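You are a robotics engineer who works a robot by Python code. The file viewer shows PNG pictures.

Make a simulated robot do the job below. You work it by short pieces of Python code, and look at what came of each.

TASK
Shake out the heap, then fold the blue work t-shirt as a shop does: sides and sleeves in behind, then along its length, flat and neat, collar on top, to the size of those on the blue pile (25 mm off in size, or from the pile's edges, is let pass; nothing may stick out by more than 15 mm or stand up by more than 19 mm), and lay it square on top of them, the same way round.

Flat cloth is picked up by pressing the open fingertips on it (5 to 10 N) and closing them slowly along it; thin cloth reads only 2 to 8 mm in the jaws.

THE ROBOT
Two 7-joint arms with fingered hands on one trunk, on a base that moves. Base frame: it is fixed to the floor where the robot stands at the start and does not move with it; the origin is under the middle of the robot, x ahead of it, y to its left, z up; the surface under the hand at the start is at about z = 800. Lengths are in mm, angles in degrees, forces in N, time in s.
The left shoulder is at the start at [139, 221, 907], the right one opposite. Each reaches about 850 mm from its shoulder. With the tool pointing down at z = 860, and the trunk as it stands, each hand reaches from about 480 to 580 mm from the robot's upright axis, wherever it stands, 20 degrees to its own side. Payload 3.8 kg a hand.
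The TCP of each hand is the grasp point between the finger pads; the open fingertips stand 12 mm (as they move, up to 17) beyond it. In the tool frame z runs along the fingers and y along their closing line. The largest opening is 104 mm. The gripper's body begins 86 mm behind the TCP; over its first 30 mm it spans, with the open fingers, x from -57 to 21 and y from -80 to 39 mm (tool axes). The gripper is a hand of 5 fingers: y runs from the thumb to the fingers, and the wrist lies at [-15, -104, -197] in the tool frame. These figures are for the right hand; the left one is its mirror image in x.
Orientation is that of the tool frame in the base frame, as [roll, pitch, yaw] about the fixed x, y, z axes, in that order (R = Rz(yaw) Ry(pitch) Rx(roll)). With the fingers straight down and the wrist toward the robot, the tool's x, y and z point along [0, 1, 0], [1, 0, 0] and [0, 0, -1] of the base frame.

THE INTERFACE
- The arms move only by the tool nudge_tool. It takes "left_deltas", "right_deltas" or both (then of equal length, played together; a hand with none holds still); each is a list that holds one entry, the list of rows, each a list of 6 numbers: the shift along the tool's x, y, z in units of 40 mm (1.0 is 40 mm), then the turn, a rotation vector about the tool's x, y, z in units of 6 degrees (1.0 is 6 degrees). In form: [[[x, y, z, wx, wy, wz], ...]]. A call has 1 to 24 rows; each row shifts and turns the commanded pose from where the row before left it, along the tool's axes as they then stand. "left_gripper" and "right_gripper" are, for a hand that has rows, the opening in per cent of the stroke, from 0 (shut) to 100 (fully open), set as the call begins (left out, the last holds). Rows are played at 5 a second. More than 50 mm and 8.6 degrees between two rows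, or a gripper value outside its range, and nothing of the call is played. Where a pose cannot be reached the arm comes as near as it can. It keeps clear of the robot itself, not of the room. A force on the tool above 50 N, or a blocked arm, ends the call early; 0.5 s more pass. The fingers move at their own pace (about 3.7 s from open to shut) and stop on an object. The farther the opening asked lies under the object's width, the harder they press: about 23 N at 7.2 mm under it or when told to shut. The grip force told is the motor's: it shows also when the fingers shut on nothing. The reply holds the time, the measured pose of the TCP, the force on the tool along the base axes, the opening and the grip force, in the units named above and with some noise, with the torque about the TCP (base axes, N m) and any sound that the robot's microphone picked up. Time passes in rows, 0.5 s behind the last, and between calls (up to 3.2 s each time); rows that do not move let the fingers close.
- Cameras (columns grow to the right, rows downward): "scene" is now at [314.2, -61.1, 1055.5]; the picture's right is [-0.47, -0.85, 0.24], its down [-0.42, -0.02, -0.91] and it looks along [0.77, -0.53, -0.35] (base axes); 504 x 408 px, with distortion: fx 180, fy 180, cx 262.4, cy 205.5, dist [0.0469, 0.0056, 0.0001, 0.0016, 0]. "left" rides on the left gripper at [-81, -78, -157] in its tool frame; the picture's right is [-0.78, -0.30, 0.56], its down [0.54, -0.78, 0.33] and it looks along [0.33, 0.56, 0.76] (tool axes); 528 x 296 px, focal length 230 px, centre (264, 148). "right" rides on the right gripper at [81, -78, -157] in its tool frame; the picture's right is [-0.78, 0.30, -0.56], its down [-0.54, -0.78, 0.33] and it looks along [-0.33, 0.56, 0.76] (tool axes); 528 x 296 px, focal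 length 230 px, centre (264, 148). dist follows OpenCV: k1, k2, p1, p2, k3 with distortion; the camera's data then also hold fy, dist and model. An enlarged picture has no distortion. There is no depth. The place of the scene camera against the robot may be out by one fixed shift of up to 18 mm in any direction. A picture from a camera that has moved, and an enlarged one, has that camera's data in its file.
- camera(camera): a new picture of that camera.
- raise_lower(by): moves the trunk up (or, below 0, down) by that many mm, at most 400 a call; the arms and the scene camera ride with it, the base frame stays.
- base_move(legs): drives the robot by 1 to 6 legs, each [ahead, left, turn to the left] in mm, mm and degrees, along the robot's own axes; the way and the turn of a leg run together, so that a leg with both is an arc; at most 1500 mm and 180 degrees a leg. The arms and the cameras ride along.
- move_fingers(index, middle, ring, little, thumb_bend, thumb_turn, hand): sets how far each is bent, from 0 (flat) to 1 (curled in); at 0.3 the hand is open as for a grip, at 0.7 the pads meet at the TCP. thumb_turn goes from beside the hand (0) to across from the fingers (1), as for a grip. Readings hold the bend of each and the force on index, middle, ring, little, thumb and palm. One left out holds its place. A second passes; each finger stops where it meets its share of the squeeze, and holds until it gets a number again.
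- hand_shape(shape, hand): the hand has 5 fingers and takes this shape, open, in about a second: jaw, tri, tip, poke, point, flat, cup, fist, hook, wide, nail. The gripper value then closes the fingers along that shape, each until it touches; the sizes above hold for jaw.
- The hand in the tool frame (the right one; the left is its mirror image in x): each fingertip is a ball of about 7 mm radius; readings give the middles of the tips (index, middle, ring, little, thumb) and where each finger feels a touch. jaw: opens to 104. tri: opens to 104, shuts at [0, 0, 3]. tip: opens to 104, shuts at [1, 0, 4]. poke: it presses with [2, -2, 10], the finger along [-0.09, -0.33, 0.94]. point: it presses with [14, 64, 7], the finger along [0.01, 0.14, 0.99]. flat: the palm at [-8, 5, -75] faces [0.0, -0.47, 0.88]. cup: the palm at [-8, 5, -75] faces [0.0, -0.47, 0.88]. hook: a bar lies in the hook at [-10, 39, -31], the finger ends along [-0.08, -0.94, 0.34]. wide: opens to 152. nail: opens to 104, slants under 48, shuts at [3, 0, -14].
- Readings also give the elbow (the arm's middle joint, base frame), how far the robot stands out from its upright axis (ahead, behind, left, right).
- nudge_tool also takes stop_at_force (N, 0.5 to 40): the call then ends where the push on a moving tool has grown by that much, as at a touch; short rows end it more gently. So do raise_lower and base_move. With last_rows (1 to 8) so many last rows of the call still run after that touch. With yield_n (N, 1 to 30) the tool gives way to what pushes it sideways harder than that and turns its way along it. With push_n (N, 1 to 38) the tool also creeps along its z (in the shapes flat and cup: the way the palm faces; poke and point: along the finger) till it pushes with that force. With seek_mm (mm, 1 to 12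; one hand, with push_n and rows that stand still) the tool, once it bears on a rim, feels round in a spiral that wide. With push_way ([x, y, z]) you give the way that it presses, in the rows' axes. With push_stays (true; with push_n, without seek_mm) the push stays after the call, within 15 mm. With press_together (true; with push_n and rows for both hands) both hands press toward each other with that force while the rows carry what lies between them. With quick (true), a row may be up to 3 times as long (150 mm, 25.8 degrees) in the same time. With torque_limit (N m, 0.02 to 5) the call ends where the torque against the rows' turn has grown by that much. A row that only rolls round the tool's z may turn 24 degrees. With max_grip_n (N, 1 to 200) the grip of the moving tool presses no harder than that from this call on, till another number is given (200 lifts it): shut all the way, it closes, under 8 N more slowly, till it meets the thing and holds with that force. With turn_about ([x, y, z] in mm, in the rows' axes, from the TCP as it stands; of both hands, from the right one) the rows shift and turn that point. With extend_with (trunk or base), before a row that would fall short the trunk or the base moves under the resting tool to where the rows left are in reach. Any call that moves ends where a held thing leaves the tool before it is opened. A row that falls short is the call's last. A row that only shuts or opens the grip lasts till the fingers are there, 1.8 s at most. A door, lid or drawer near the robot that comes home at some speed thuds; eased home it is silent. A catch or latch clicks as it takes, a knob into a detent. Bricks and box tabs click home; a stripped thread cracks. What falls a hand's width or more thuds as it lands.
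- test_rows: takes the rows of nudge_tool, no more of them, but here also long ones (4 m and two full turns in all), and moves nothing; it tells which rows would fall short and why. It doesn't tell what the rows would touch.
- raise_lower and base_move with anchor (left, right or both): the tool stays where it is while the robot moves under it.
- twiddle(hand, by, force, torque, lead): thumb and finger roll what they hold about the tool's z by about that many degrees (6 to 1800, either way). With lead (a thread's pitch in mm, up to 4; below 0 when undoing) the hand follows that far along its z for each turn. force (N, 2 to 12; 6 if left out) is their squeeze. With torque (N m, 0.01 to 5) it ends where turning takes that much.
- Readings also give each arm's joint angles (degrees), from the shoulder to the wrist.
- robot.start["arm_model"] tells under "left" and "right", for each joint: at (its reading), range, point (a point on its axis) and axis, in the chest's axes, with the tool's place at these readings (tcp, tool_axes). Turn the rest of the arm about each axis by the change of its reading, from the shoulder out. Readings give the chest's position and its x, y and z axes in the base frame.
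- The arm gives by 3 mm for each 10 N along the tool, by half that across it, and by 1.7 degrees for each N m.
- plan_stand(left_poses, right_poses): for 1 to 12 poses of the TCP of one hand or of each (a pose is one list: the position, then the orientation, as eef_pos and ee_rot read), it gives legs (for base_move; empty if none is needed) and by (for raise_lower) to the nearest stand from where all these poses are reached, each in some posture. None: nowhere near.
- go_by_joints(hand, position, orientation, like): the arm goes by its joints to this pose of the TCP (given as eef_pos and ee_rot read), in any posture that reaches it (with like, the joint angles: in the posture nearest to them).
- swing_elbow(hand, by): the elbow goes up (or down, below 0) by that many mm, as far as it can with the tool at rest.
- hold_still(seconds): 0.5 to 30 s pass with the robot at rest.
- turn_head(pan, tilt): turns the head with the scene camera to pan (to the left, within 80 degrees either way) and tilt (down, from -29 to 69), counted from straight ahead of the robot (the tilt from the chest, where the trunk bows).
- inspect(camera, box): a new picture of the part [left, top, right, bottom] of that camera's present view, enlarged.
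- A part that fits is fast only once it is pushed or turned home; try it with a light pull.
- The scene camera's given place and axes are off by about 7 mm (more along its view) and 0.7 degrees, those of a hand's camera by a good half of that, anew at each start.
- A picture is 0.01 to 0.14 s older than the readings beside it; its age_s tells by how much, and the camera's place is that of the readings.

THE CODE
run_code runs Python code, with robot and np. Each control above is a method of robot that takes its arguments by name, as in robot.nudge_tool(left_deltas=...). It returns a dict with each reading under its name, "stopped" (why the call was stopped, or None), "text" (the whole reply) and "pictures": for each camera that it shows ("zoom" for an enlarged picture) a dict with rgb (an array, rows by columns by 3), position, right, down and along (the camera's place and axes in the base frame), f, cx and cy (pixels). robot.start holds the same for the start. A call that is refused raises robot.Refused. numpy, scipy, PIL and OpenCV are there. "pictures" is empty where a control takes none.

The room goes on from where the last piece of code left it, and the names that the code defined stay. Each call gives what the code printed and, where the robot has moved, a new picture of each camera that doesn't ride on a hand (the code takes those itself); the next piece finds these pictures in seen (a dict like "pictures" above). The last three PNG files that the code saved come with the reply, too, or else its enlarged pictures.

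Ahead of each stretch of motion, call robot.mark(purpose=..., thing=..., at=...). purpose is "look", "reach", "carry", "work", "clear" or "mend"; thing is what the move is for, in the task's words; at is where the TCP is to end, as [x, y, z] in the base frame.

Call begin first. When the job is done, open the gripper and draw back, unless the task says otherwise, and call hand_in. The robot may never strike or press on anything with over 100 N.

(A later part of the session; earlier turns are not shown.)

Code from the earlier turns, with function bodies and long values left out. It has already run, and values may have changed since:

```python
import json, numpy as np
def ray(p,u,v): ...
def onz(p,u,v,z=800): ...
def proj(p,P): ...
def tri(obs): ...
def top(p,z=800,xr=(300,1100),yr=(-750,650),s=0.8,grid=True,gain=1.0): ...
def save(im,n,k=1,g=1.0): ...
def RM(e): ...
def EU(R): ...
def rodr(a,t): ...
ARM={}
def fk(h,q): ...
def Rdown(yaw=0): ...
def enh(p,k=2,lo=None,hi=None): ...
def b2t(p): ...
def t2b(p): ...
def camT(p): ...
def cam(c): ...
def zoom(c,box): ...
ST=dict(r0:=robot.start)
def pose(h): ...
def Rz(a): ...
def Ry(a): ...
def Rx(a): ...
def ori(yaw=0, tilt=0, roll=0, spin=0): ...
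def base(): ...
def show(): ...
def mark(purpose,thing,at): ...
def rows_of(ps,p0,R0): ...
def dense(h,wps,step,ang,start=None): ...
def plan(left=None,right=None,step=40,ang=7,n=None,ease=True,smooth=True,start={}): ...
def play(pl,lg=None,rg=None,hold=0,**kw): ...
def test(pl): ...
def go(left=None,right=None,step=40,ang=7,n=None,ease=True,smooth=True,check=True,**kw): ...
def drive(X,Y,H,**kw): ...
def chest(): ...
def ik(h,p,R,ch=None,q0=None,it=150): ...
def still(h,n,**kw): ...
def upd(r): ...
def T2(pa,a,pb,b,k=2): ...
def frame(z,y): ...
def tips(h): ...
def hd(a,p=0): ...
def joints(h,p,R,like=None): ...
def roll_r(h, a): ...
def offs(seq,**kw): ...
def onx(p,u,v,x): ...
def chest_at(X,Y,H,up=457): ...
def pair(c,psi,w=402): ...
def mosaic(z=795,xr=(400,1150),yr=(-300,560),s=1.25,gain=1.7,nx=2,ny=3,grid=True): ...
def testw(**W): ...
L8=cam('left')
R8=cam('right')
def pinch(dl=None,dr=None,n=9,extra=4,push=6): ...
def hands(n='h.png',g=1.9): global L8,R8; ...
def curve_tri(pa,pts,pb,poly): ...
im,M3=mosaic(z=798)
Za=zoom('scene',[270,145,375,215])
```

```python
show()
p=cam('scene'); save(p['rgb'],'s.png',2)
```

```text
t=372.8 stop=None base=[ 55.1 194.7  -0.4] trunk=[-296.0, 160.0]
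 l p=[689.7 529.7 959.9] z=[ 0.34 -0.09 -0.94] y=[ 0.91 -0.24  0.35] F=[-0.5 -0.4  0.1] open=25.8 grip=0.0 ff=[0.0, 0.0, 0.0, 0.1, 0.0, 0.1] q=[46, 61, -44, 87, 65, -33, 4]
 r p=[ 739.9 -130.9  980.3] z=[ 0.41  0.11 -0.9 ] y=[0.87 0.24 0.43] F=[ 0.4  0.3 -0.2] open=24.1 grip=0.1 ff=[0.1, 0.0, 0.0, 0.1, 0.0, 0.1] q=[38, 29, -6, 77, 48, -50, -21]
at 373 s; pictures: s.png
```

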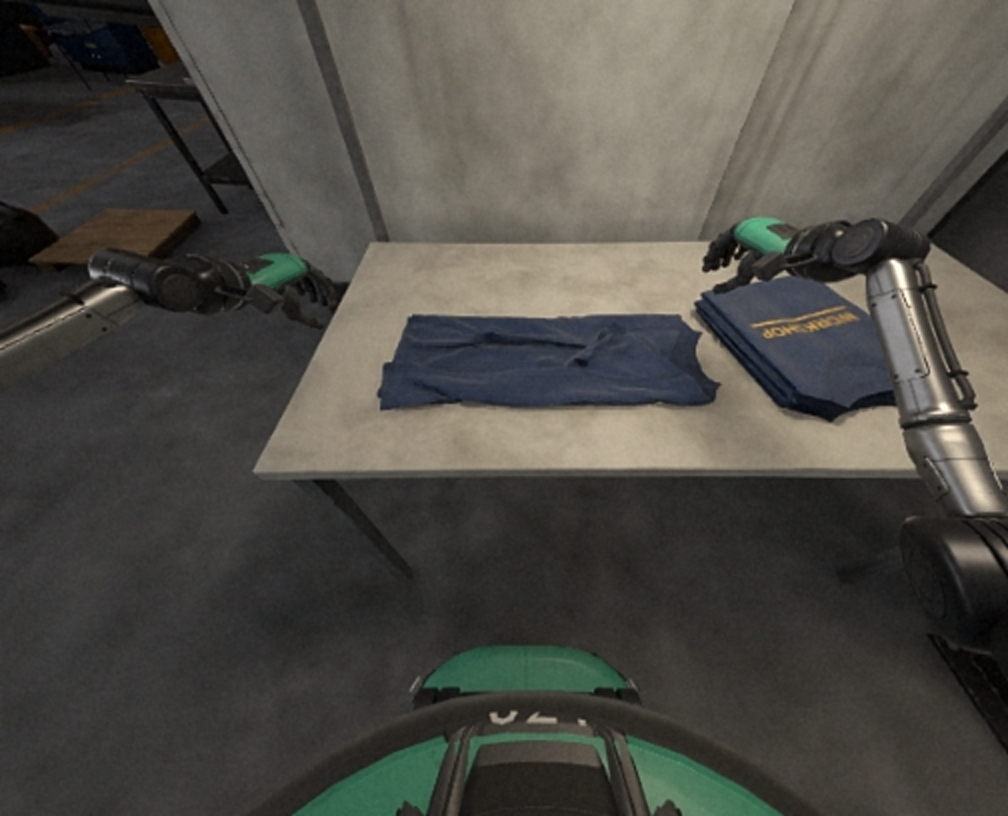

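```python
im,ps=mosaic(z=797,xr=(500,1000),yr=(-300,560),s=1.4)
save(im,'m.png')
z=zoom('scene',[175,140,375,220]); save(enh(z),'z.png')
```

```text
at 373 s; pictures: m.png, z.png
```

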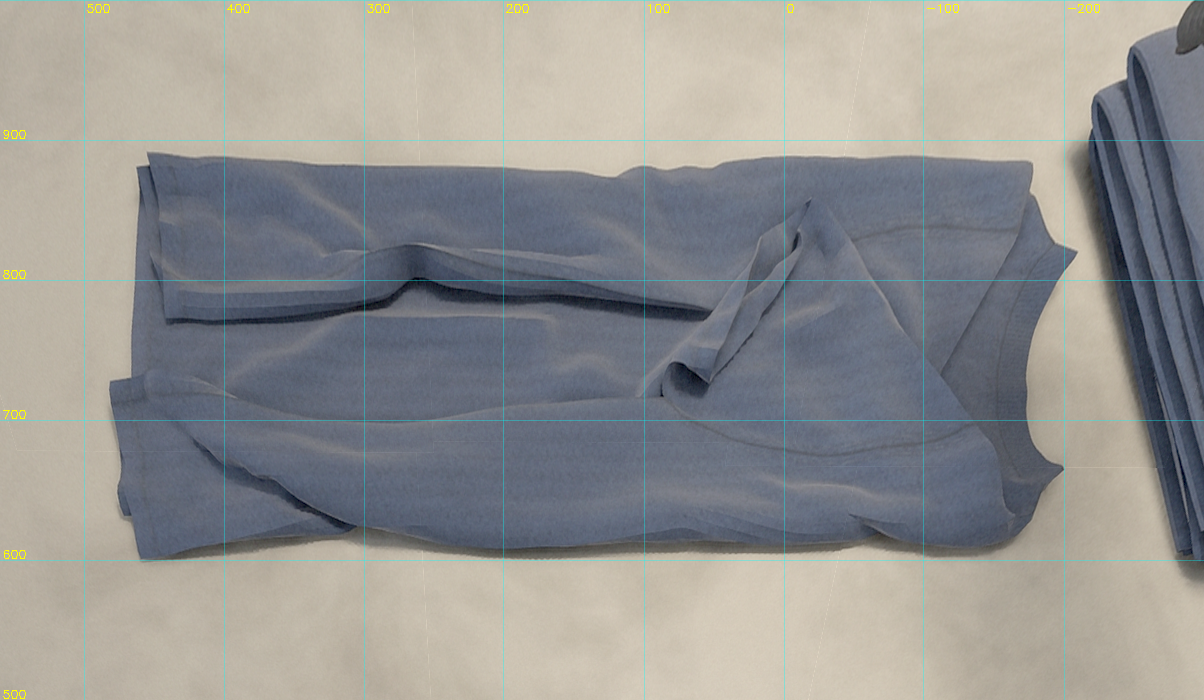

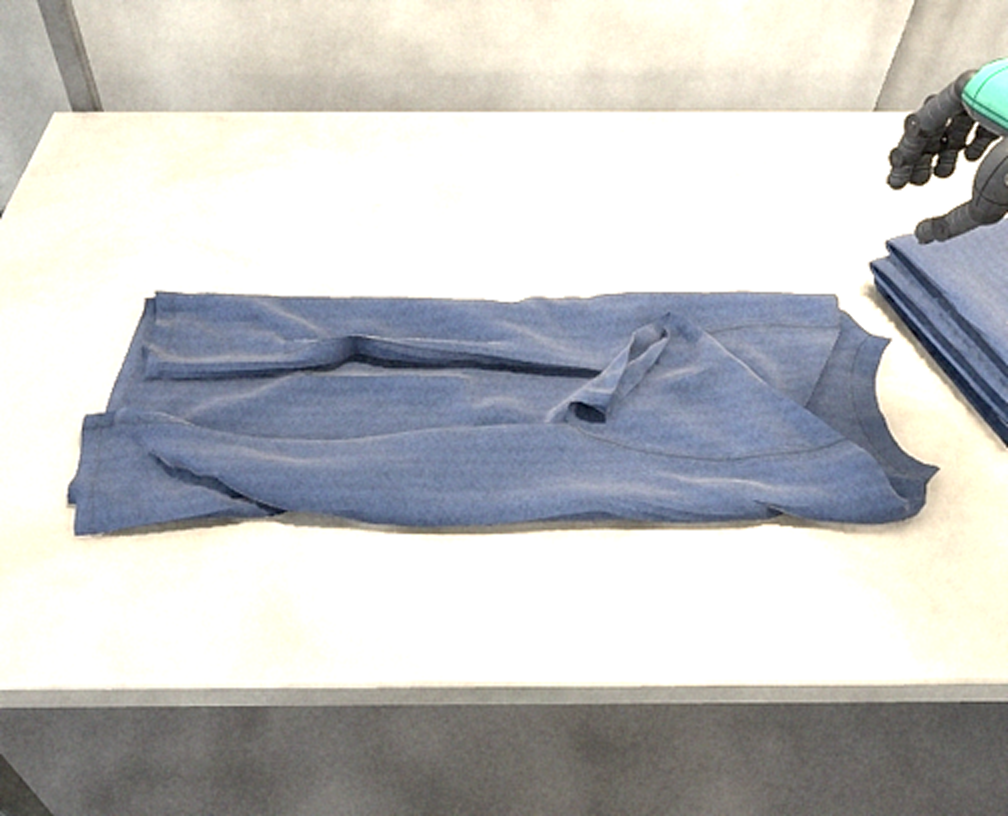

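```python
Z1=zoom('scene',[270,152,330,200]); save(enh(Z1),'z.png')
hands()
S=cam('scene')
for P in (L8,R8): print(proj(P,[[730,75,815],[850,-20,810],[640,460,795],[860,460,795]]).round())
```

```text
[[652. -45.]
 [572. -71.]
 [436. 257.]
 [324. 152.]]
[[   8.  155.]
 [ 156.  164.]
 [-816. -226.]
 [-118.  -61.]]
at 373 s; pictures: z.png, h.png
```

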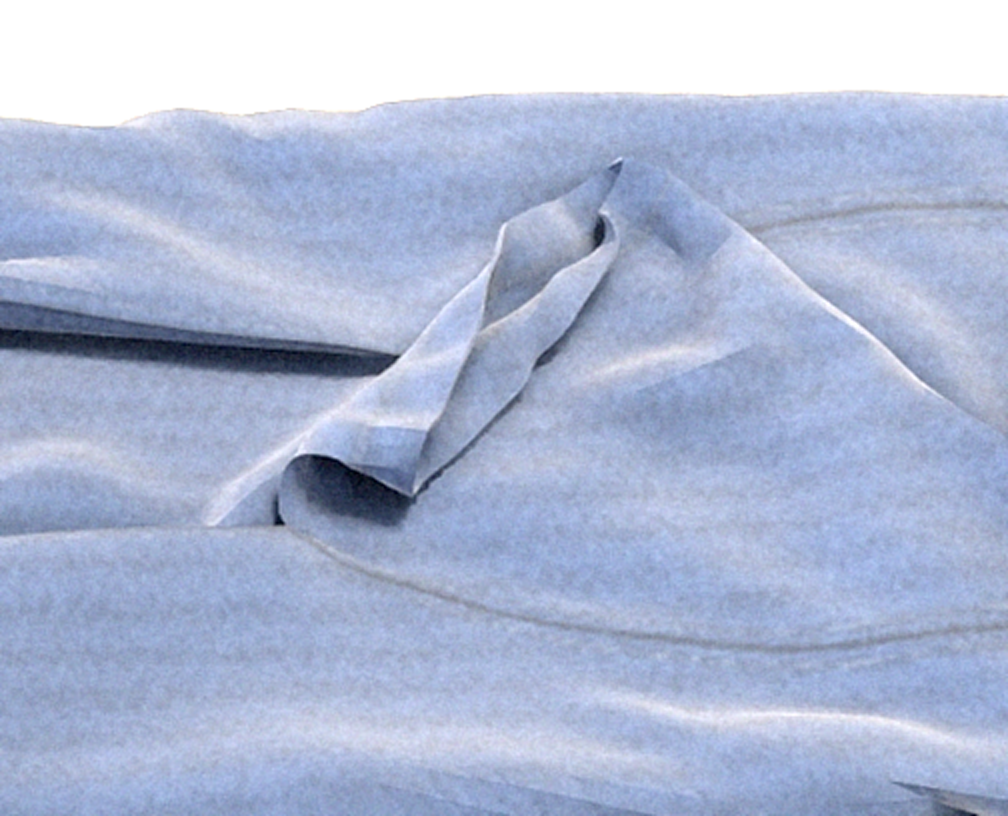

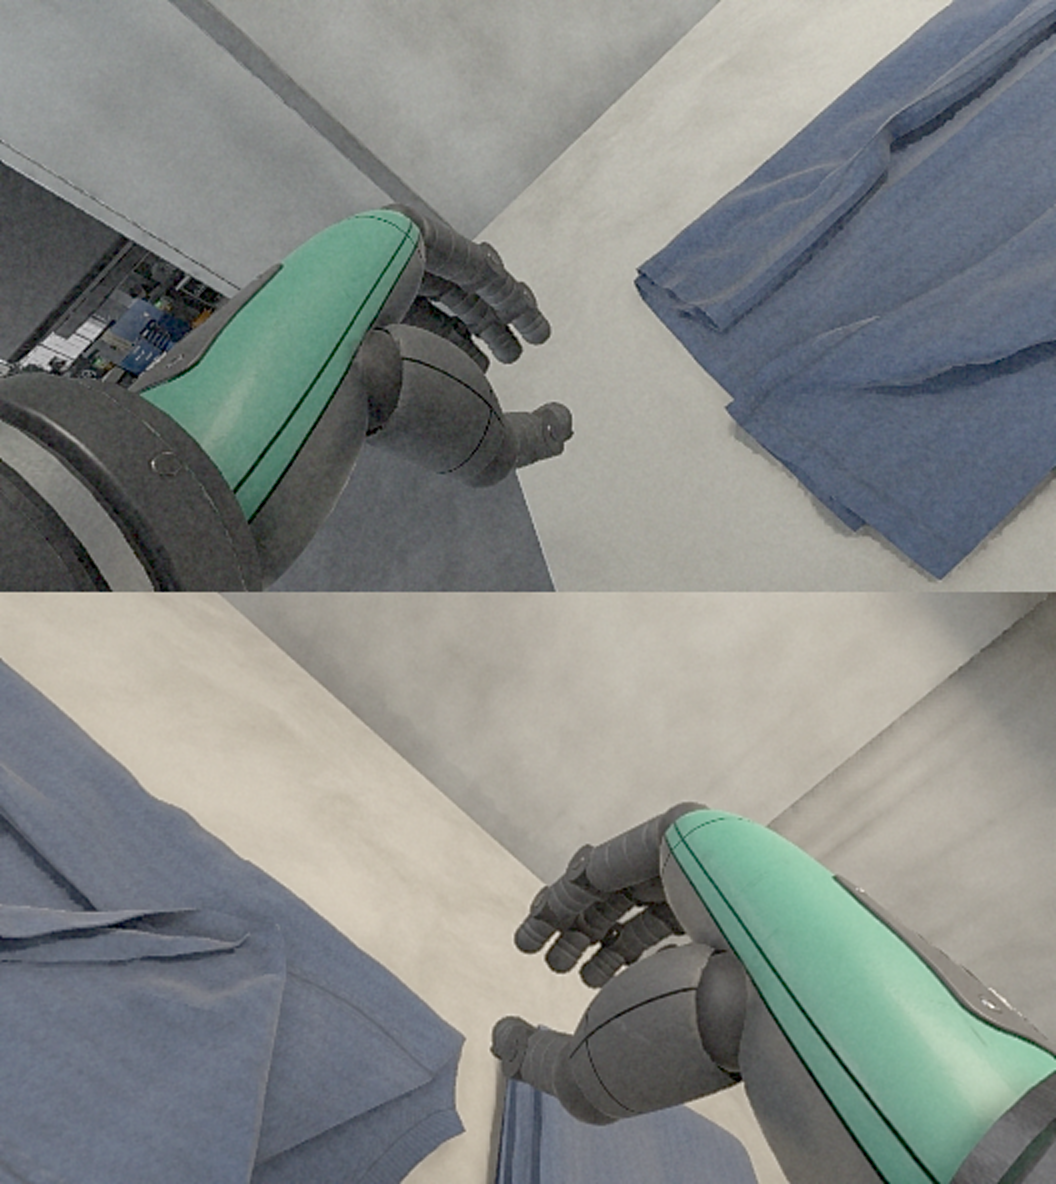

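```python
print(np.array(ST['right_fingertips']).round(1)); print(np.array(ST['left_fingertips']).round(1))
print(S['position'])
for n,uv in dict(corner=(413,492),base=(285,525),toproll=(305,455),tipfar=(620,158),a=(503,225),b=(605,212),c=(430,428)).items():
    print(n,[onz(Z1,uv[0]/2,uv[1]/2,z).round()[:2] for z in (803,815,830)])
print(T2(Z1,(503,225),R8,(85,908-592)),T2(Z1,(620,158),R8,(198,910-592)),T2(Z1,(605,212),R8,(250,935-592)),T2(Z1,(503,225),R8,(198,910-592)))
Rs=ori(53,30); th=np.array([0,-33,7.])
def tcp_for_thumb(p,R,th=th): return np.array(p,float)-R@th
for p in ([700,0,860],[705,10,815],[780,110,815],[800,150,870]):
    t=tcp_for_thumb(p,Rs); q,e,a,P=ik('right',t,Rs); print(t.round(),q.round(),round(e,1),round(a,1))
print(testw(right=[(tcp_for_thumb(p,Rs),Rs) for p in ([700,0,860],[705,10,815],[780,110,815],[800,150,870])]))
```

```text
[[  6.   20.3   3.6]
 [-10.8  20.3   4. ]
 [-26.9  20.4   0.3]
 [-41.7  22.2 -11.9]
 [  0.  -21.    3.7]]
[[ -5.4  19.4   4.3]
 [ 10.6  19.4   3.8]
 [ 26.7  21.8   0.1]
 [ 41.4  23.1 -12.1]
 [ -0.3 -21.6   3.9]]
[ 179.96344426  190.25577187 1329.6       ]
corner [array([722.,  55.]), array([710.,  58.]), array([694.,  62.])]
base [array([711.,  87.]), array([698.,  90.]), array([683.,  92.])]
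toproll [array([735.,  80.]), array([722.,  83.]), array([707.,  86.])]
tipfar [array([851., -16.]), array([835., -12.]), array([816.,  -6.])]
a [array([823.,  19.]), array([808.,  23.]), array([790.,  28.])]
b [array([828.,  -9.]), array([813.,  -4.]), array([795.,   1.])]
c [array([745.,  48.]), array([732.,  51.]), array([716.,  55.])]
(array([728.,  38., 869.]), 11.0) (array([758.,   9., 869.]), 6.2) (array([803.,  -4., 819.]), 4.1) (array([788.,  26., 826.]), 4.6)
[715.  20. 883.] [ 44.  18. -12.  52.  84. -58. -74.] 0.0 0.0
[720.  30. 838.] [ 47.  14. -11.  39.  86. -57. -85.] 0.0 0.0
[795. 130. 838.] [  68.   -2.  -14.    4.   92.  -45. -101.] 49.3 0.8
[815. 170. 893.] [ 73.  -6. -19.   3.  91. -43. -93.] 50.7 0.9
right hand would fall short: row 3, 4 (row 3: the arm is stretched; short by 79.0 mm and 0.0 degrees; the last pose is in reach with the trunk moved by -200.0 mm; with extend_with the robot looks for a place from which the rows are in reach)
at 373 s; pictures: scene
```

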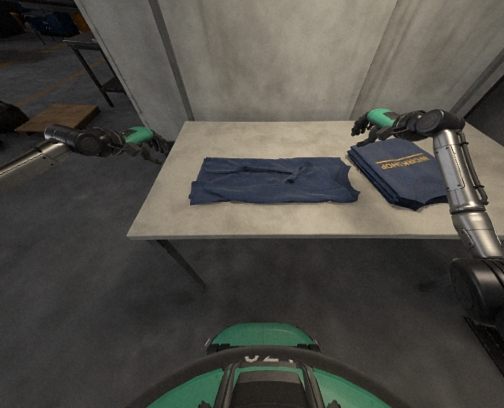

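```python
print({h:ARM[h]['rng'].tolist() for h in ARM})
def oriX(yaw,tilt=0,lean=0):  # lean: fingers swing toward +X (table), about the table's Y axis
    return Ry(-lean)@ori(yaw,tilt)
def chain(h,seq,q0):
    q=np.array(q0,float)
    for name,ch,p,R in seq:
        q,e,a,P=ik(h,p,R,ch,q)
        rg=ARM[h]['rng'];m=np.minimum(q-rg[:,0],rg[:,1]-q)
        print(' ',h[0],name,np.round(p),q.round().astype(int),'err',round(e,1),round(a,1),'margin',m.min().round(),'j',m.argmin()+1,'elbow',P[3].round())
for up,bx,by in ((200,215,290),(230,225,270)):
    c0=chest_at(bx,by,0,up);c1=chest_at(bx,by-330,0,up)
    print('up',up,bx,by)
    chain('right',[('sw0',c0,[720,30,838],ori(53,30)),('sw1',c0,[795,130,838],ori(53,30)),('hem',c0,[640,445,808],ori(85)),('lift',c0,[640,320,1020],ori(85,15)),('dn',c1,[640,-145,830],ori(85,10))],ST['right_joint angles'])
    chain('left',[('hem',c0,[850,445,818],ori(-80,4)),('lift',c0,[850,320,1030],ori(-80,15)),('dn',c1,[850,-145,840],oriX(-80,0,0)),('dn lean',c1,[850,-145,840],oriX(-80,0,12))],ST['left_joint angles'])
```

```text
{'left': [[-66.0, 170.0], [-23.0, 147.0], [-147.0, 147.0], [2.0, 144.0], [-164.0, 164.0], [-115.0, 115.0], [-172.0, 172.0]], 'right': [[-66.0, 170.0], [-23.0, 147.0], [-147.0, 147.0], [2.0, 144.0], [-164.0, 164.0], [-115.0, 115.0], [-172.0, 172.0]]}
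up 200 215 290
  r sw0 [720  30 838] [  8  38  12 106  94 -64 -57] err 0.0 0.0 margin 38.0 j 4 elbow [ 297. -117.  885.]
  r sw1 [795 130 838] [ 28  33  -9  98  81 -56 -47] err 0.0 0.0 margin 46.0 j 4 elbow [378. -86. 881.]
  r hem [640 445 808] [ 65  11 -68  94  62 -68 -14] err 0.0 0.0 margin 34.0 j 2 elbow [522.  41. 944.]
  r lift [ 640  320 1020] [ 76  37 -49 116  94 -70 -15] err 0.0 0.0 margin 28.0 j 4 elbow [ 513.  -89. 1022.]
  r dn [ 640 -145  830] [ 47  59 -46 117  97 -60 -46] err 0.0 0.0 margin 27.0 j 4 elbow [ 396. -500.  985.]
  l hem [850 445 818] [ 74  30 -54  57  96 -75 -66] err 0.0 0.0 margin 40.0 j 6 elbow [ 524.  638. 1004.]
  l lift [ 850  320 1030] [ 90  22 -51  61 101 -78 -46] err 0.0 0.0 margin 37.0 j 6 elbow [ 559.  600. 1075.]
  l dn [ 850 -145  840] [ 88  -5 -69  34  92 -64 -51] err 0.0 0.0 margin 18.0 j 2 elbow [ 565.  130. 1051.]
  l dn lean [ 850 -145  840] [ 84   6 -72  57  81 -54 -41] err 0.0 0.0 margin 29.0 j 2 elbow [ 564.  184. 1029.]
up 230 225 270
  r sw0 [720  30 838] [  5  35   8 104  91 -61 -60] err 0.0 0.0 margin 40.0 j 4 elbow [ 292. -123.  909.]
  r sw1 [795 130 838] [ 24  29 -11  95  79 -54 -51] err 0.0 0.0 margin 49.0 j 4 elbow [373. -86. 904.]
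  r hem [640 445 808] [ 59   7 -69  88  59 -65 -17] err 0.0 0.0 margin 30.0 j 2 elbow [510.  42. 965.]
  r lift [ 640  320 1020] [ 69  34 -51 115  88 -68 -15] err 0.0 0.0 margin 29.0 j 4 elbow [ 509.  -95. 1036.]
  r dn [ 640 -145  830] [ 43  54 -49 114  92 -58 -47] err 0.0 0.0 margin 30.0 j 4 elbow [ 400. -505. 1001.]
  l hem [850 445 818] [ 69  29 -52  50  95 -75 -73] err 0.0 0.0 margin 40.0 j 6 elbow [ 519.  612. 1029.]
  l lift [ 850  320 1030] [ 83  24 -50  62 100 -77 -50] err 0.0 0.0 margin 38.0 j 6 elbow [ 549.  591. 1090.]
  l dn [ 850 -145  840] [ 81  -3 -67  33  90 -63 -55] err 0.0 0.0 margin 20.0 j 2 elbow [ 559.  117. 1069.]
  l dn lean [ 850 -145  840] [ 77   8 -71  56  80 -53 -45] err 0.0 0.0 margin 31.0 j 2 elbow [ 554.  173. 1044.]
at 373 s; pictures: none, as the robot has not moved
```

```python
mark('reach','blue work t-shirt, curled sleeve hem',[715,20,883])
drive(220,285,0); upd(robot.raise_lower(by=-96)); show()
Rs=ori(53,30)
print(testw(right=[([712,8,890],Rs),([720,30,838],Rs),([795,130,838],Rs),([740,300,900],ori(75,10)),([640,445,860],ori(85))],left=[([850,500,890],ori(-50,10)),([850,470,880],ori(-70,6)),([850,445,870],ori(-80,4)),([850,445,870],ori(-80,4)),([850,445,818],ori(-80,4))]))
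```

```text
t=376.9 stop=None base=[218.5 277.3   0. ] trunk=[-200.0, 256.0]
 l p=[851.1 623.9 866. ] z=[ 0.34 -0.08 -0.94] y=[ 0.91 -0.24  0.35] F=[-0.7 -0.4  0.2] open=25.8 grip=0.0 ff=[0.0, 0.0, 0.0, 0.1, 0.0, 0.0] q=[37, 60, -26, 95, 60, -39, 3]
 r p=[903.9 -36.5 886.6] z=[ 0.41  0.11 -0.9 ] y=[0.87 0.24 0.43] F=[ 0.1  0.3 -0.6] open=24.1 grip=0.1 ff=[0.0, 0.1, 0.1, 0.0, 0.0, 0.0] q=[39, 35, -8, 86, 50, -50, -14]

every row is in reach
at 377 s; pictures: scene
```

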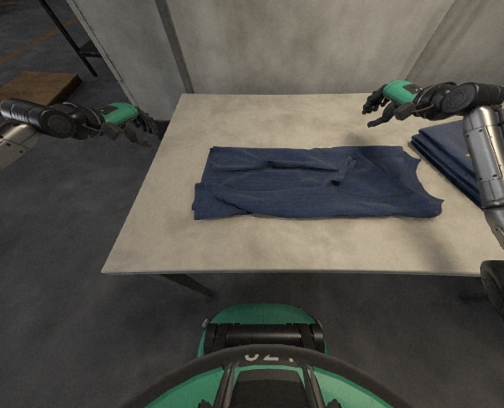

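```python
im,ps=mosaic(z=797,xr=(500,1000),yr=(-300,560),s=1.4); save(im,'m.png')
S2=cam('scene'); uv=proj(S2,[[770,40,815]])[0]
Z2=zoom('scene',[uv[0]-36,uv[1]-29,uv[0]+36,uv[1]+29]); save(enh(Z2),'z.png')
go(right=[([705,0,885],Rs)],left=[([850,470,900],ori(-80,4))],lg=50,rg=50)
show(); hands()
```

```text
t=379.6 stop=None base=[218.5 277.3   0. ] trunk=[-200.0, 256.0]
 l p=[850.  470.  898.7] z=[ 0.01 -0.07 -1.  ] y=[ 0.17 -0.98  0.07] F=[-0.7  0.5  0. ] open=51.0 grip=0.3 ff=[0.0, 0.0, 0.1, 0.0, 0.0, 0.1] q=[74, 30, -41, 56, 89, -87, -64]
 r p=[705.5  -1.1 883.4] z=[ 0.3   0.4  -0.87] y=[0.52 0.69 0.5 ] F=[ 0.3  0.2 -0.4] open=51.3 grip=0.1 ff=[0.0, 0.1, 0.1, 0.0, 0.0, 0.1] q=[5, 43, 17, 109, 98, -67, -54]
at 380 s; pictures: scene, m.png, z.png, h.png
```

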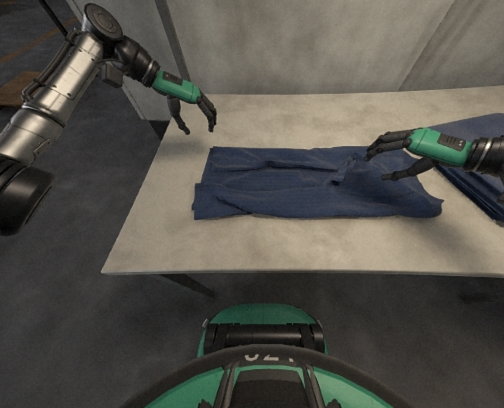

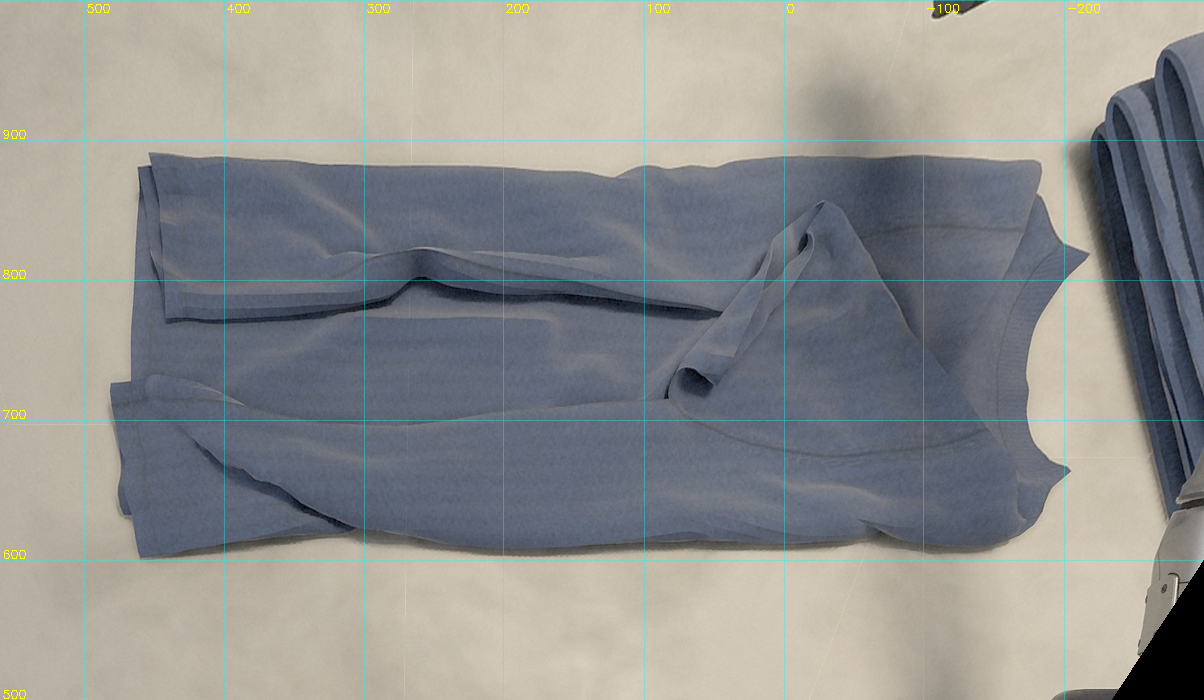

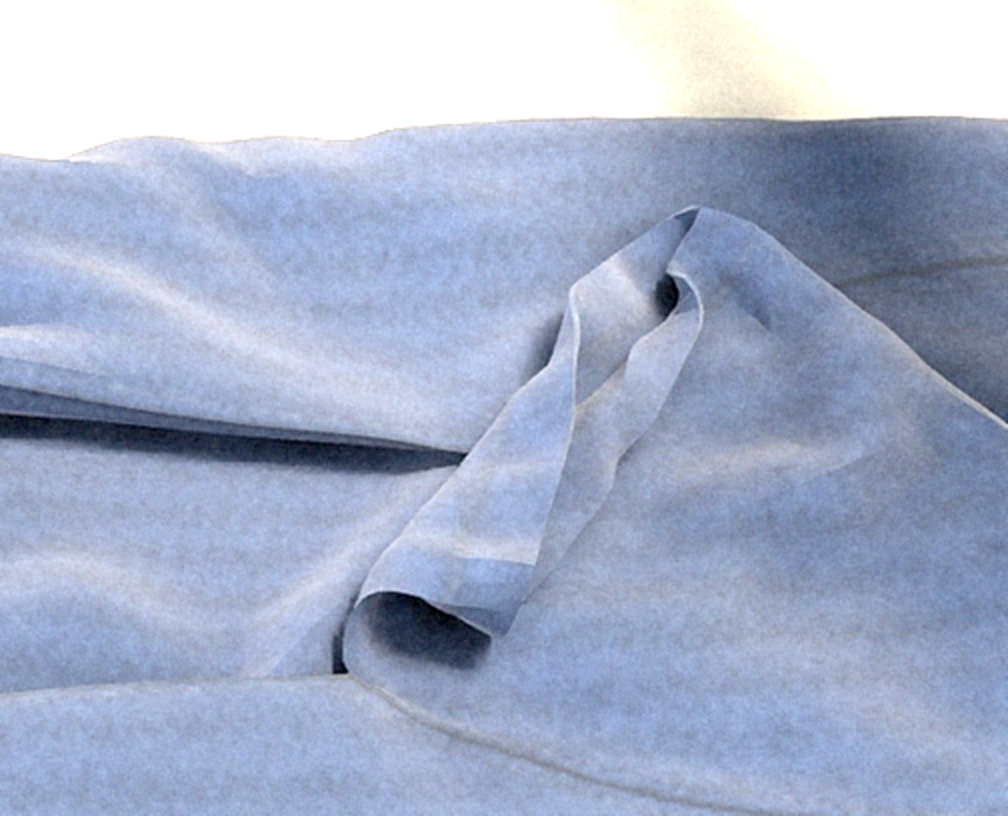

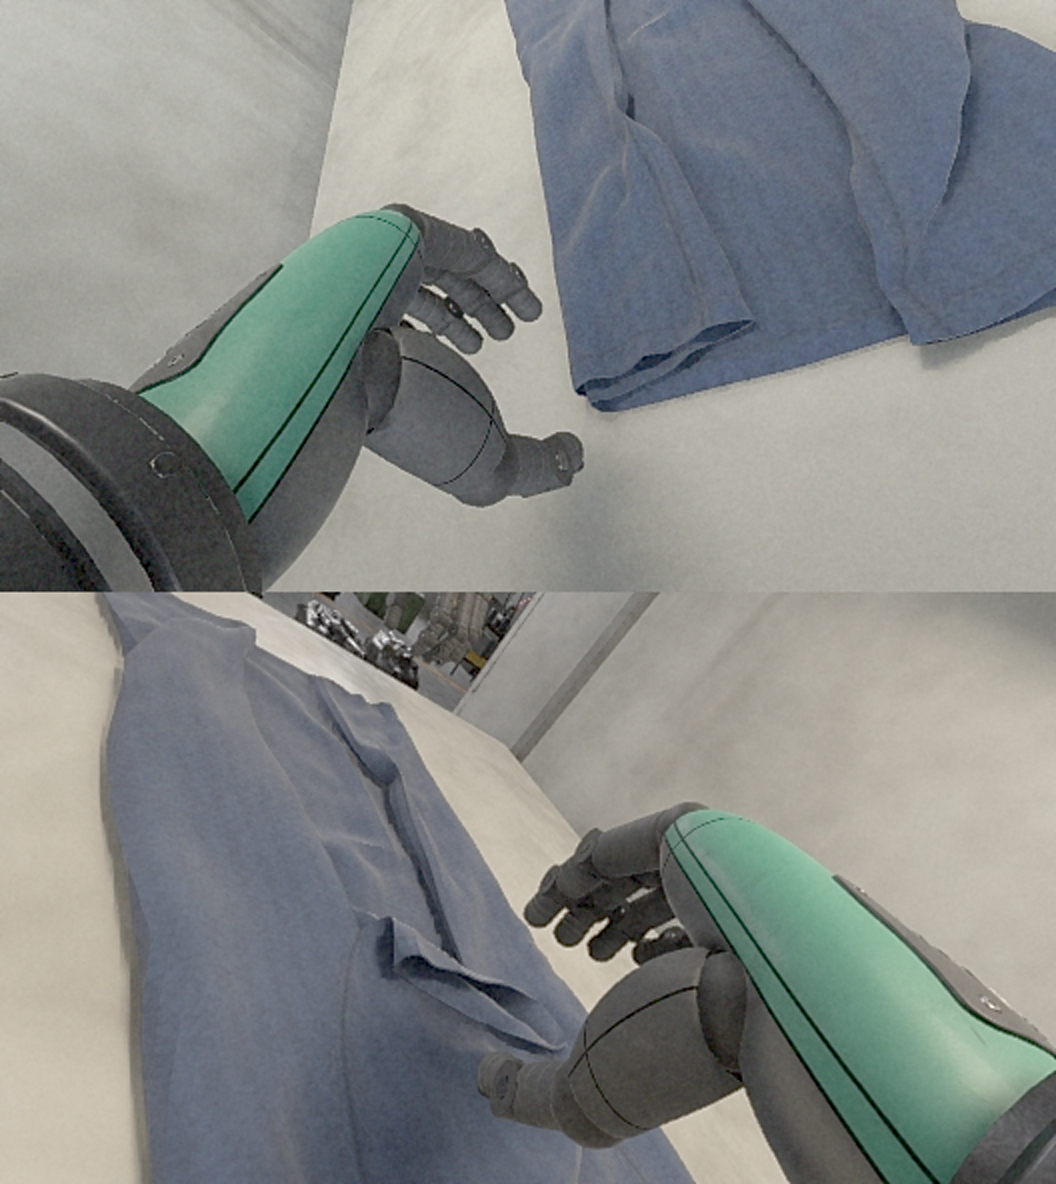

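```python
ZR=zoom('right',[150,130,300,240]); save(enh(ZR),'z.png')
print(ZR['rgb'].shape)
print('corner',T2(Z2,(503,637),R8,(393,376)),T2(Z1,(413,492),R8,(393,376)),T2(Z1,(413,492),Z2,(503,637)))
print('rolltop',T2(Z2,(375,595),R8,(388,323)))
print('armpit',T2(Z2,(345,675),R8,(358,325)))
print('b',T2(Z2,(672,272),R8,(567,455)),'a',T2(Z2,(572,292),R8,(532,398)))
print(tips('right').round())
ZL=zoom('left',[270,100,528,245]); save(enh(ZL),'z2.png')
```

```text
(296, 528, 3)
corner (array([711.,  57., 811.]), 2.1) (array([711.,  57., 811.]), 2.0) (array([711.,  57., 814.]), 0.1)
rolltop (array([713.,  86., 822.]), 2.1)
armpit (array([700.,  91., 812.]), 1.8)
b (array([822.,  -9., 808.]), 0.2) a (array([797.,  27., 825.]), 1.2)
[[719.  27. 897.]
 [733.  17. 896.]
 [746.   5. 900.]
 [753.  -7. 911.]
 [688. -24. 863.]]
at 380 s; pictures: z.png, z2.png
```

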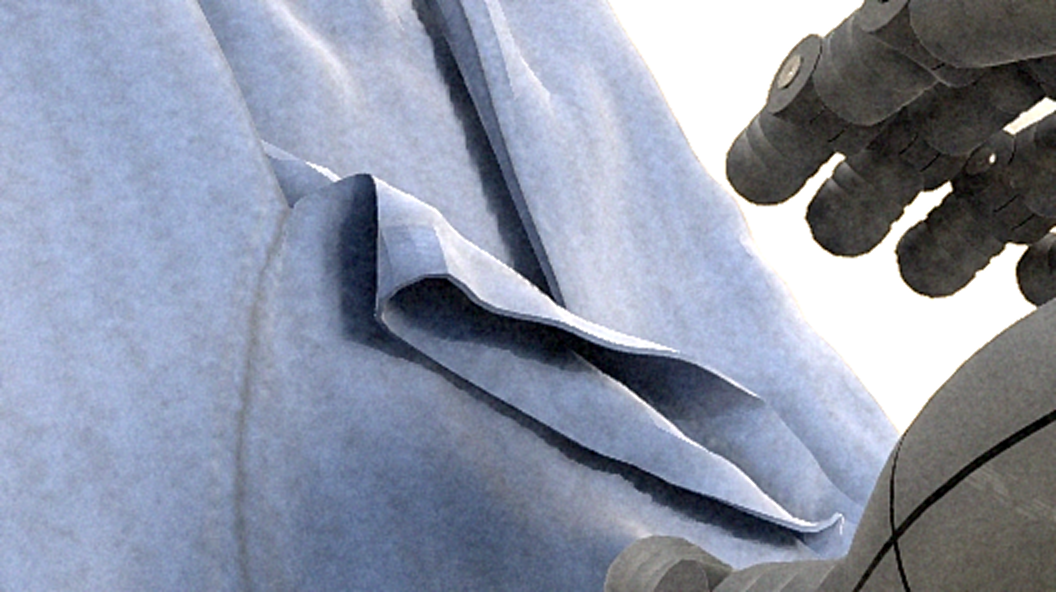

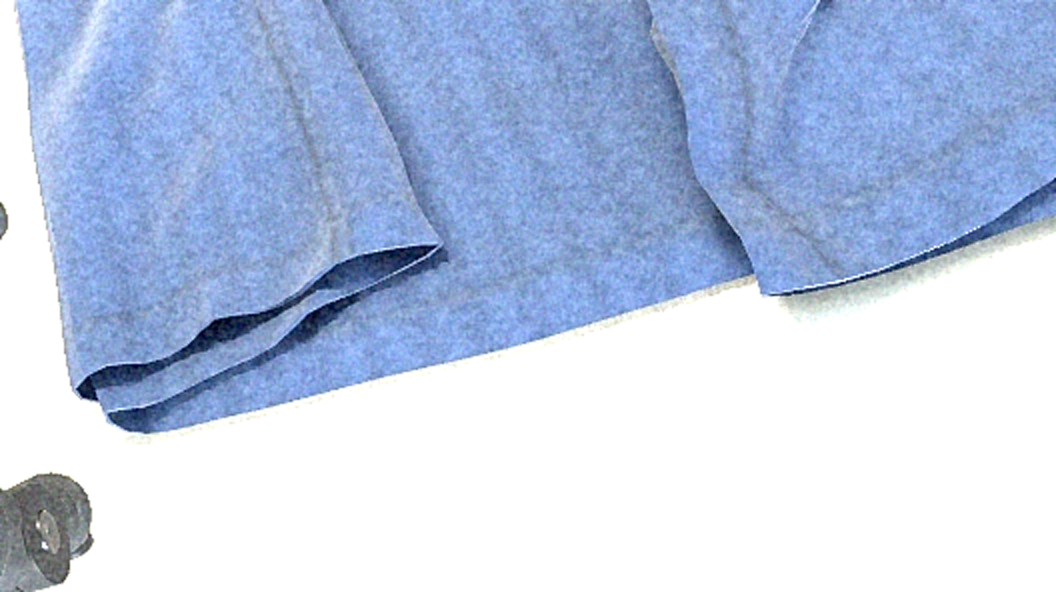

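```python
th=np.array(ST['right_fingertips'])[4]; print(th)
Rs=ori(56,28)
W=[([703,12,822]),([712,29,811.5]),([727,54,811.5]),([742,80,818]),([760,110,820]),([780,144,822]),([790,170,850])]
mark('work','blue work t-shirt, curled sleeve hem',tcp_for_thumb(W[-1],Rs,th))
r=go(right=[(tcp_for_thumb(p,Rs,th),Rs) for p in W],step=14)
show(); print(tips('right').round())
S3=cam('scene'); uv=proj(S3,[[770,60,815]])[0]
Z3=zoom('scene',[uv[0]-60,uv[1]-48,uv[0]+60,uv[1]+48]); save(enh(Z3),'z.png'); hands()
```

```text
[  0.2 -35.    3.9]
t=384.0 stop=None base=[218.5 277.3   0. ] trunk=[-200.0, 256.0]
 l p=[850.2 470.1 898.4] z=[ 0.01 -0.07 -1.  ] y=[ 0.18 -0.98  0.07] F=[-0.7  0.1  0.2] open=51.0 grip=0.2 ff=[0.1, 0.1, 0.0, 0.0, 0.0, 0.0] q=[74, 30, -41, 56, 89, -87, -64]
 r p=[805.7 194.8 869.6] z=[ 0.26  0.39 -0.88] y=[0.5  0.73 0.47] F=[-0.1 -0.1 -0.3] open=51.3 grip=0.1 ff=[0.0, 0.0, 0.0, 0.0, 0.0, 0.1] q=[35, 27, -18, 97, 72, -58, -39]

[[818. 224. 882.]
 [832. 214. 881.]
 [846. 203. 885.]
 [854. 192. 897.]
 [789. 171. 850.]]
at 384 s; pictures: scene, z.png, h.png
```

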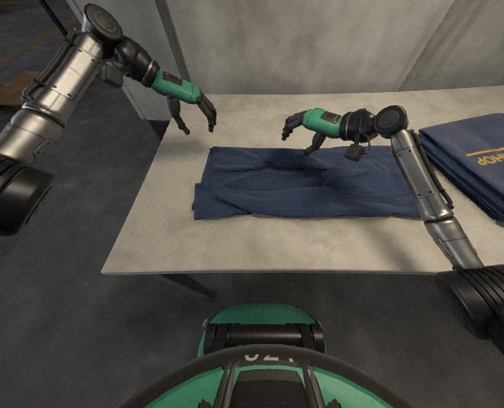

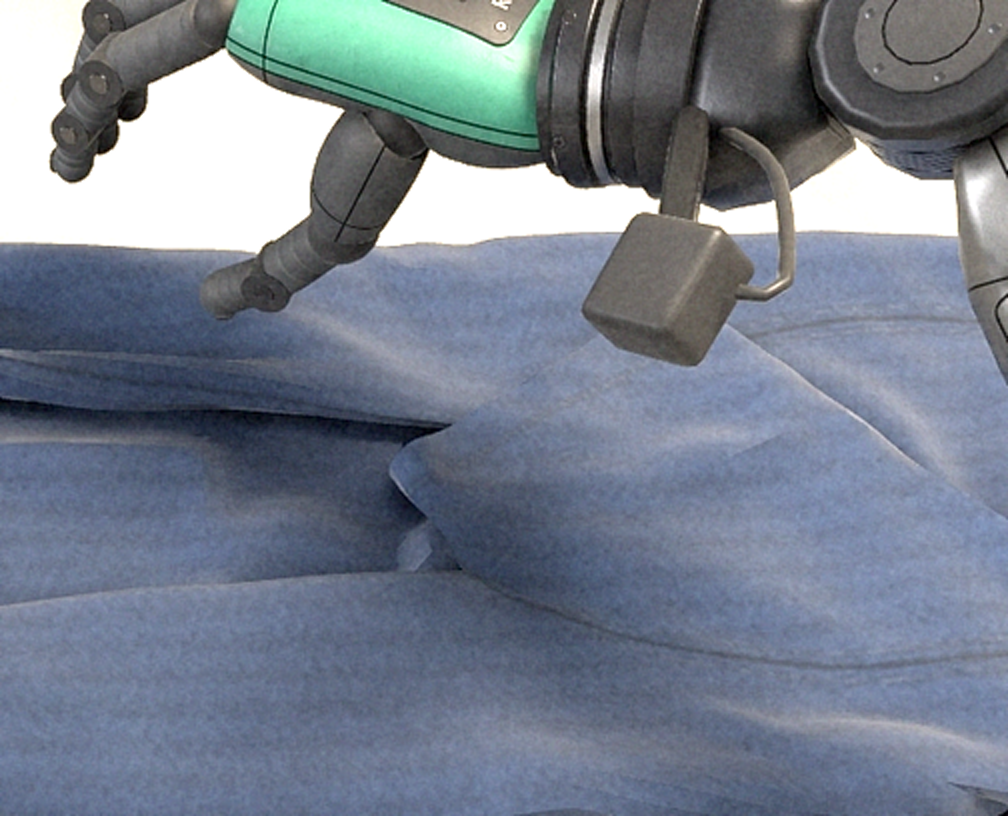

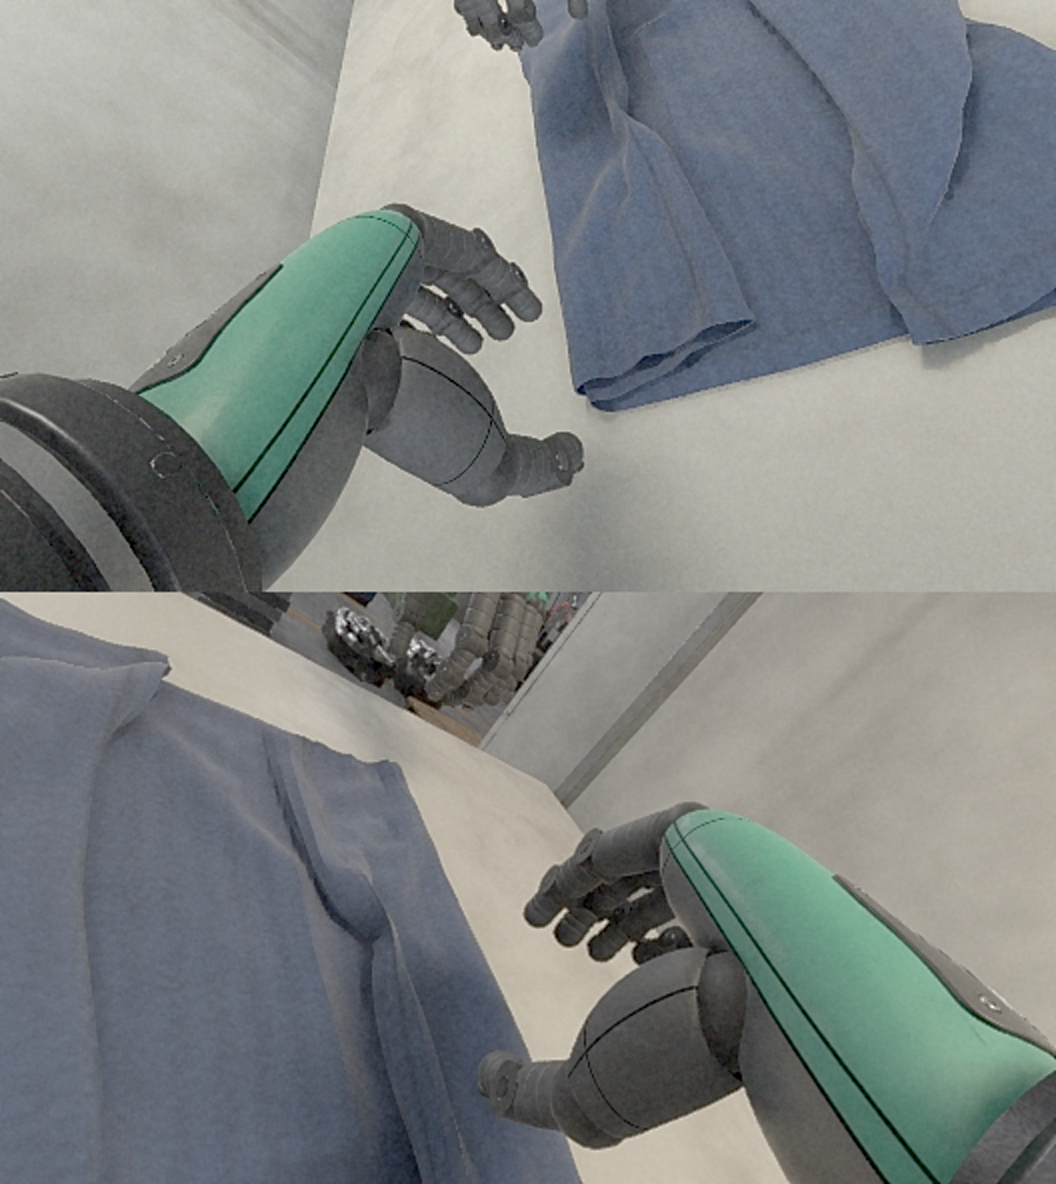

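```python
RR_=ori(85,0); RL_=ori(-80,4)
mark('reach','blue work t-shirt, hem corners',[645,452,808])
go(right=[([720,320,880],ori(72,12)),([645,452,852],RR_)],left=[([848,455,885],RL_),([845,438,858],RL_)])
show(); print(tips('left').round(),tips('right').round()); hands()
S3=cam('scene'); uv=proj(S3,[[740,440,800]])[0]
Z3=zoom('scene',[uv[0]-65,uv[1]-55,uv[0]+65,uv[1]+50]); save(enh(Z3),'z.png')
```

```text
t=386.3 stop=None base=[218.5 277.3   0. ] trunk=[-200.0, 256.0]
 l p=[845.2 437.7 857.5] z=[ 0.01 -0.07 -1.  ] y=[ 0.17 -0.98  0.07] F=[-0.6  0.2  0.5] open=51.0 grip=0.0 ff=[0.0, 0.0, 0.0, 0.1, 0.0, 0.1] q=[70, 28, -42, 59, 87, -82, -64]
 r p=[644.1 451.6 851.5] z=[-0. -0. -1.] y=[ 0.08  1.   -0.  ] F=[ 0.   0.2 -0.5] open=51.3 grip=0.1 ff=[0.0, 0.0, 0.0, 0.0, 0.0, 0.0] q=[58, 2, -56, 92, 56, -79, -18]

[[846. 404. 856.]
 [862. 407. 856.]
 [878. 410. 860.]
 [892. 410. 872.]
 [840. 471. 852.]] [[641. 485. 848.]
 [657. 483. 847.]
 [675. 482. 851.]
 [689. 483. 864.]
 [641. 417. 848.]]
at 386 s; pictures: scene, h.png, z.png
```

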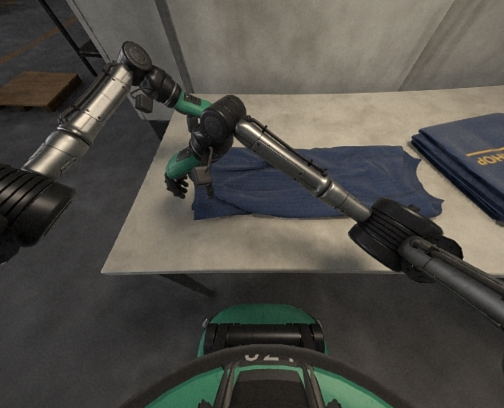

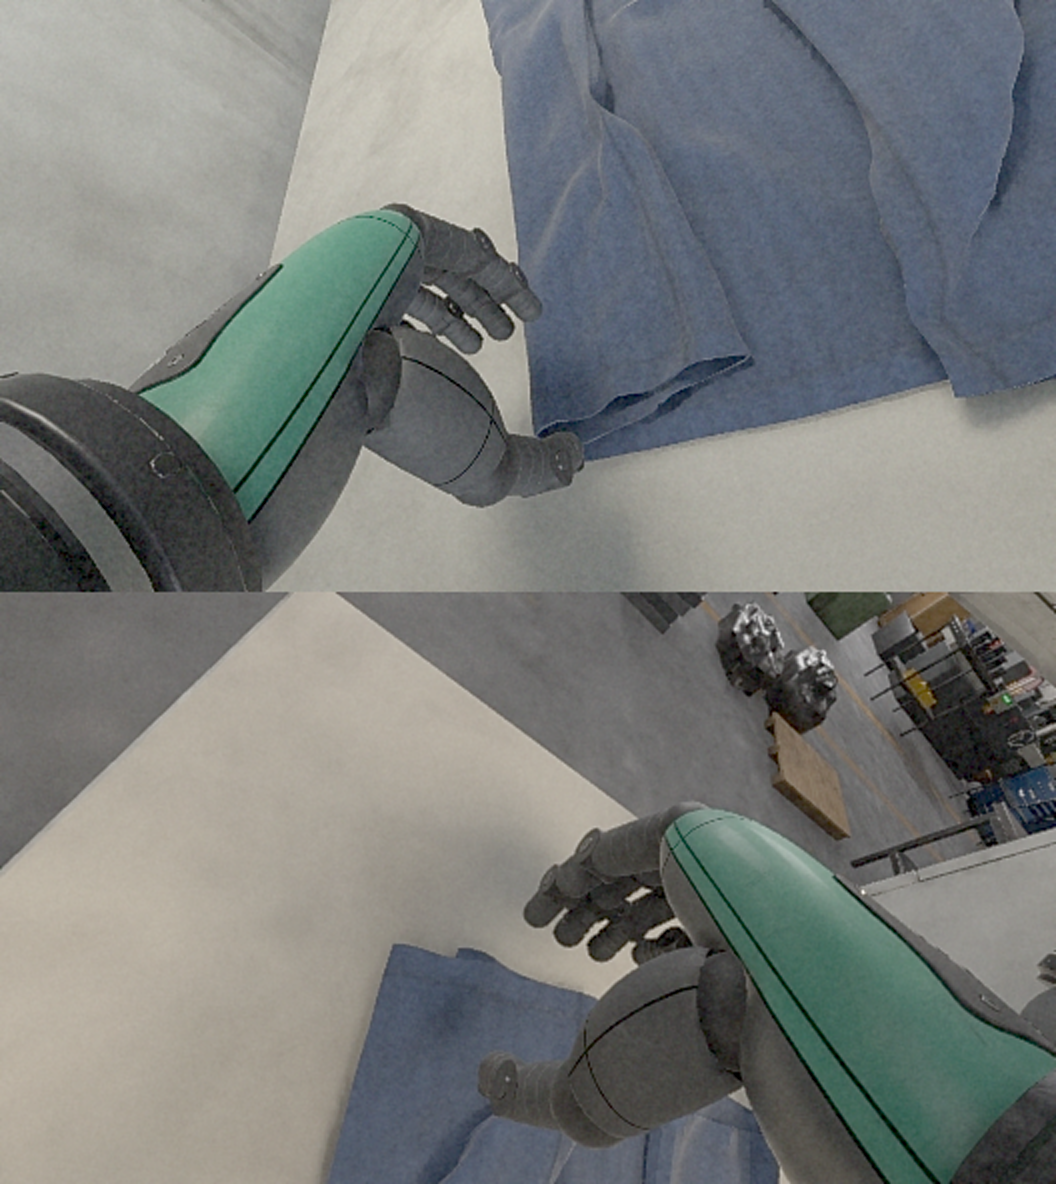

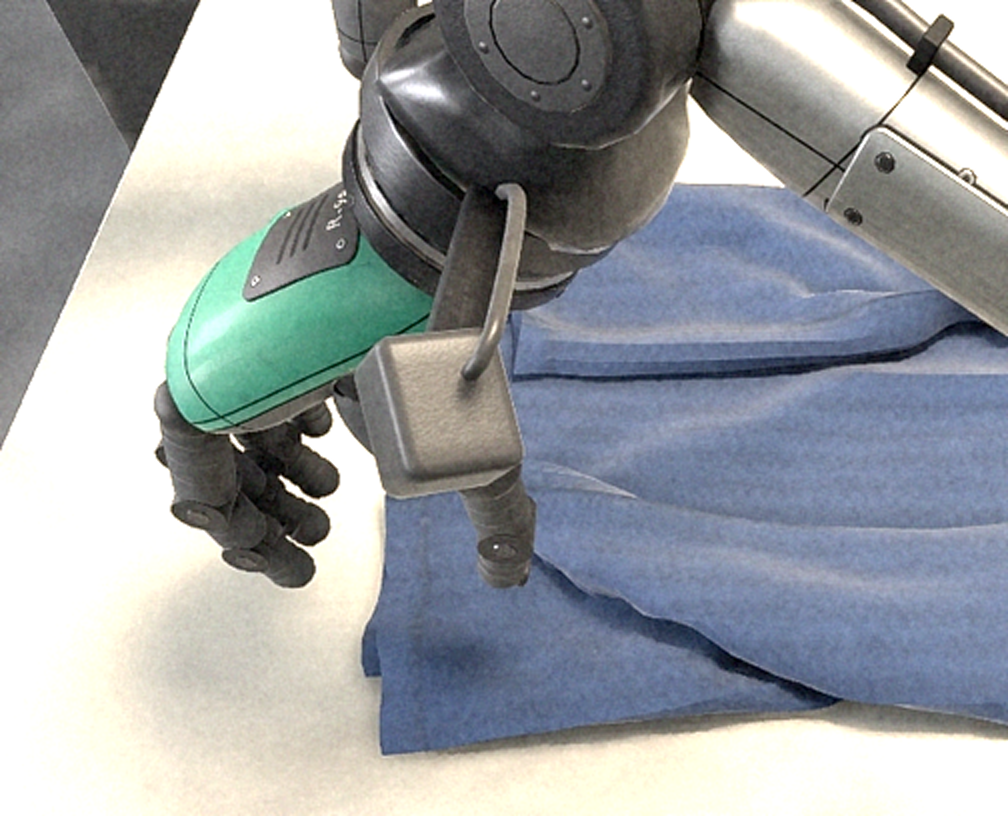

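```python
for uv in [(394,352),(457,364),(468,357),(530,387),(595,403),(330,585)]: print('R',uv,[onz(R8,uv[0]/2,uv[1]/2,z).round()[:2] for z in (795,805)])
for uv in [(584,459),(700,432),(945,381),(538,432),(750,357),(510,150)]: print('L',uv,[onz(L8,uv[0]/2,uv[1]/2,z).round()[:2] for z in (803,812)])
print(T2(R8,(394,352),Z3,(382,753)),T2(R8,(458,358),Z3,(366,675)))
```

```text
R (394, 352) [array([601., 460.]), array([599., 456.])]
R (457, 364) [array([633., 468.]), array([630., 464.])]
R (468, 357) [array([638., 474.]), array([634., 470.])]
R (530, 387) [array([679., 475.]), array([673., 470.])]
R (595, 403) [array([726., 484.]), array([718., 479.])]
R (330, 585) [array([614., 365.]), array([612., 365.])]
L (584, 459) [array([855., 459.]), array([851., 462.])]
L (700, 432) [array([798., 462.]), array([796., 464.])]
L (945, 381) [array([714., 467.]), array([716., 469.])]
L (538, 432) [array([879., 440.]), array([873., 443.])]
L (750, 357) [array([768., 438.]), array([768., 441.])]
L (510, 150) [array([871., 220.]), array([866., 233.])]
(array([599., 457., 803.]), 0.1) (array([631., 469., 801.]), 0.2)
at 386 s; pictures: none, as the robot has not moved
```

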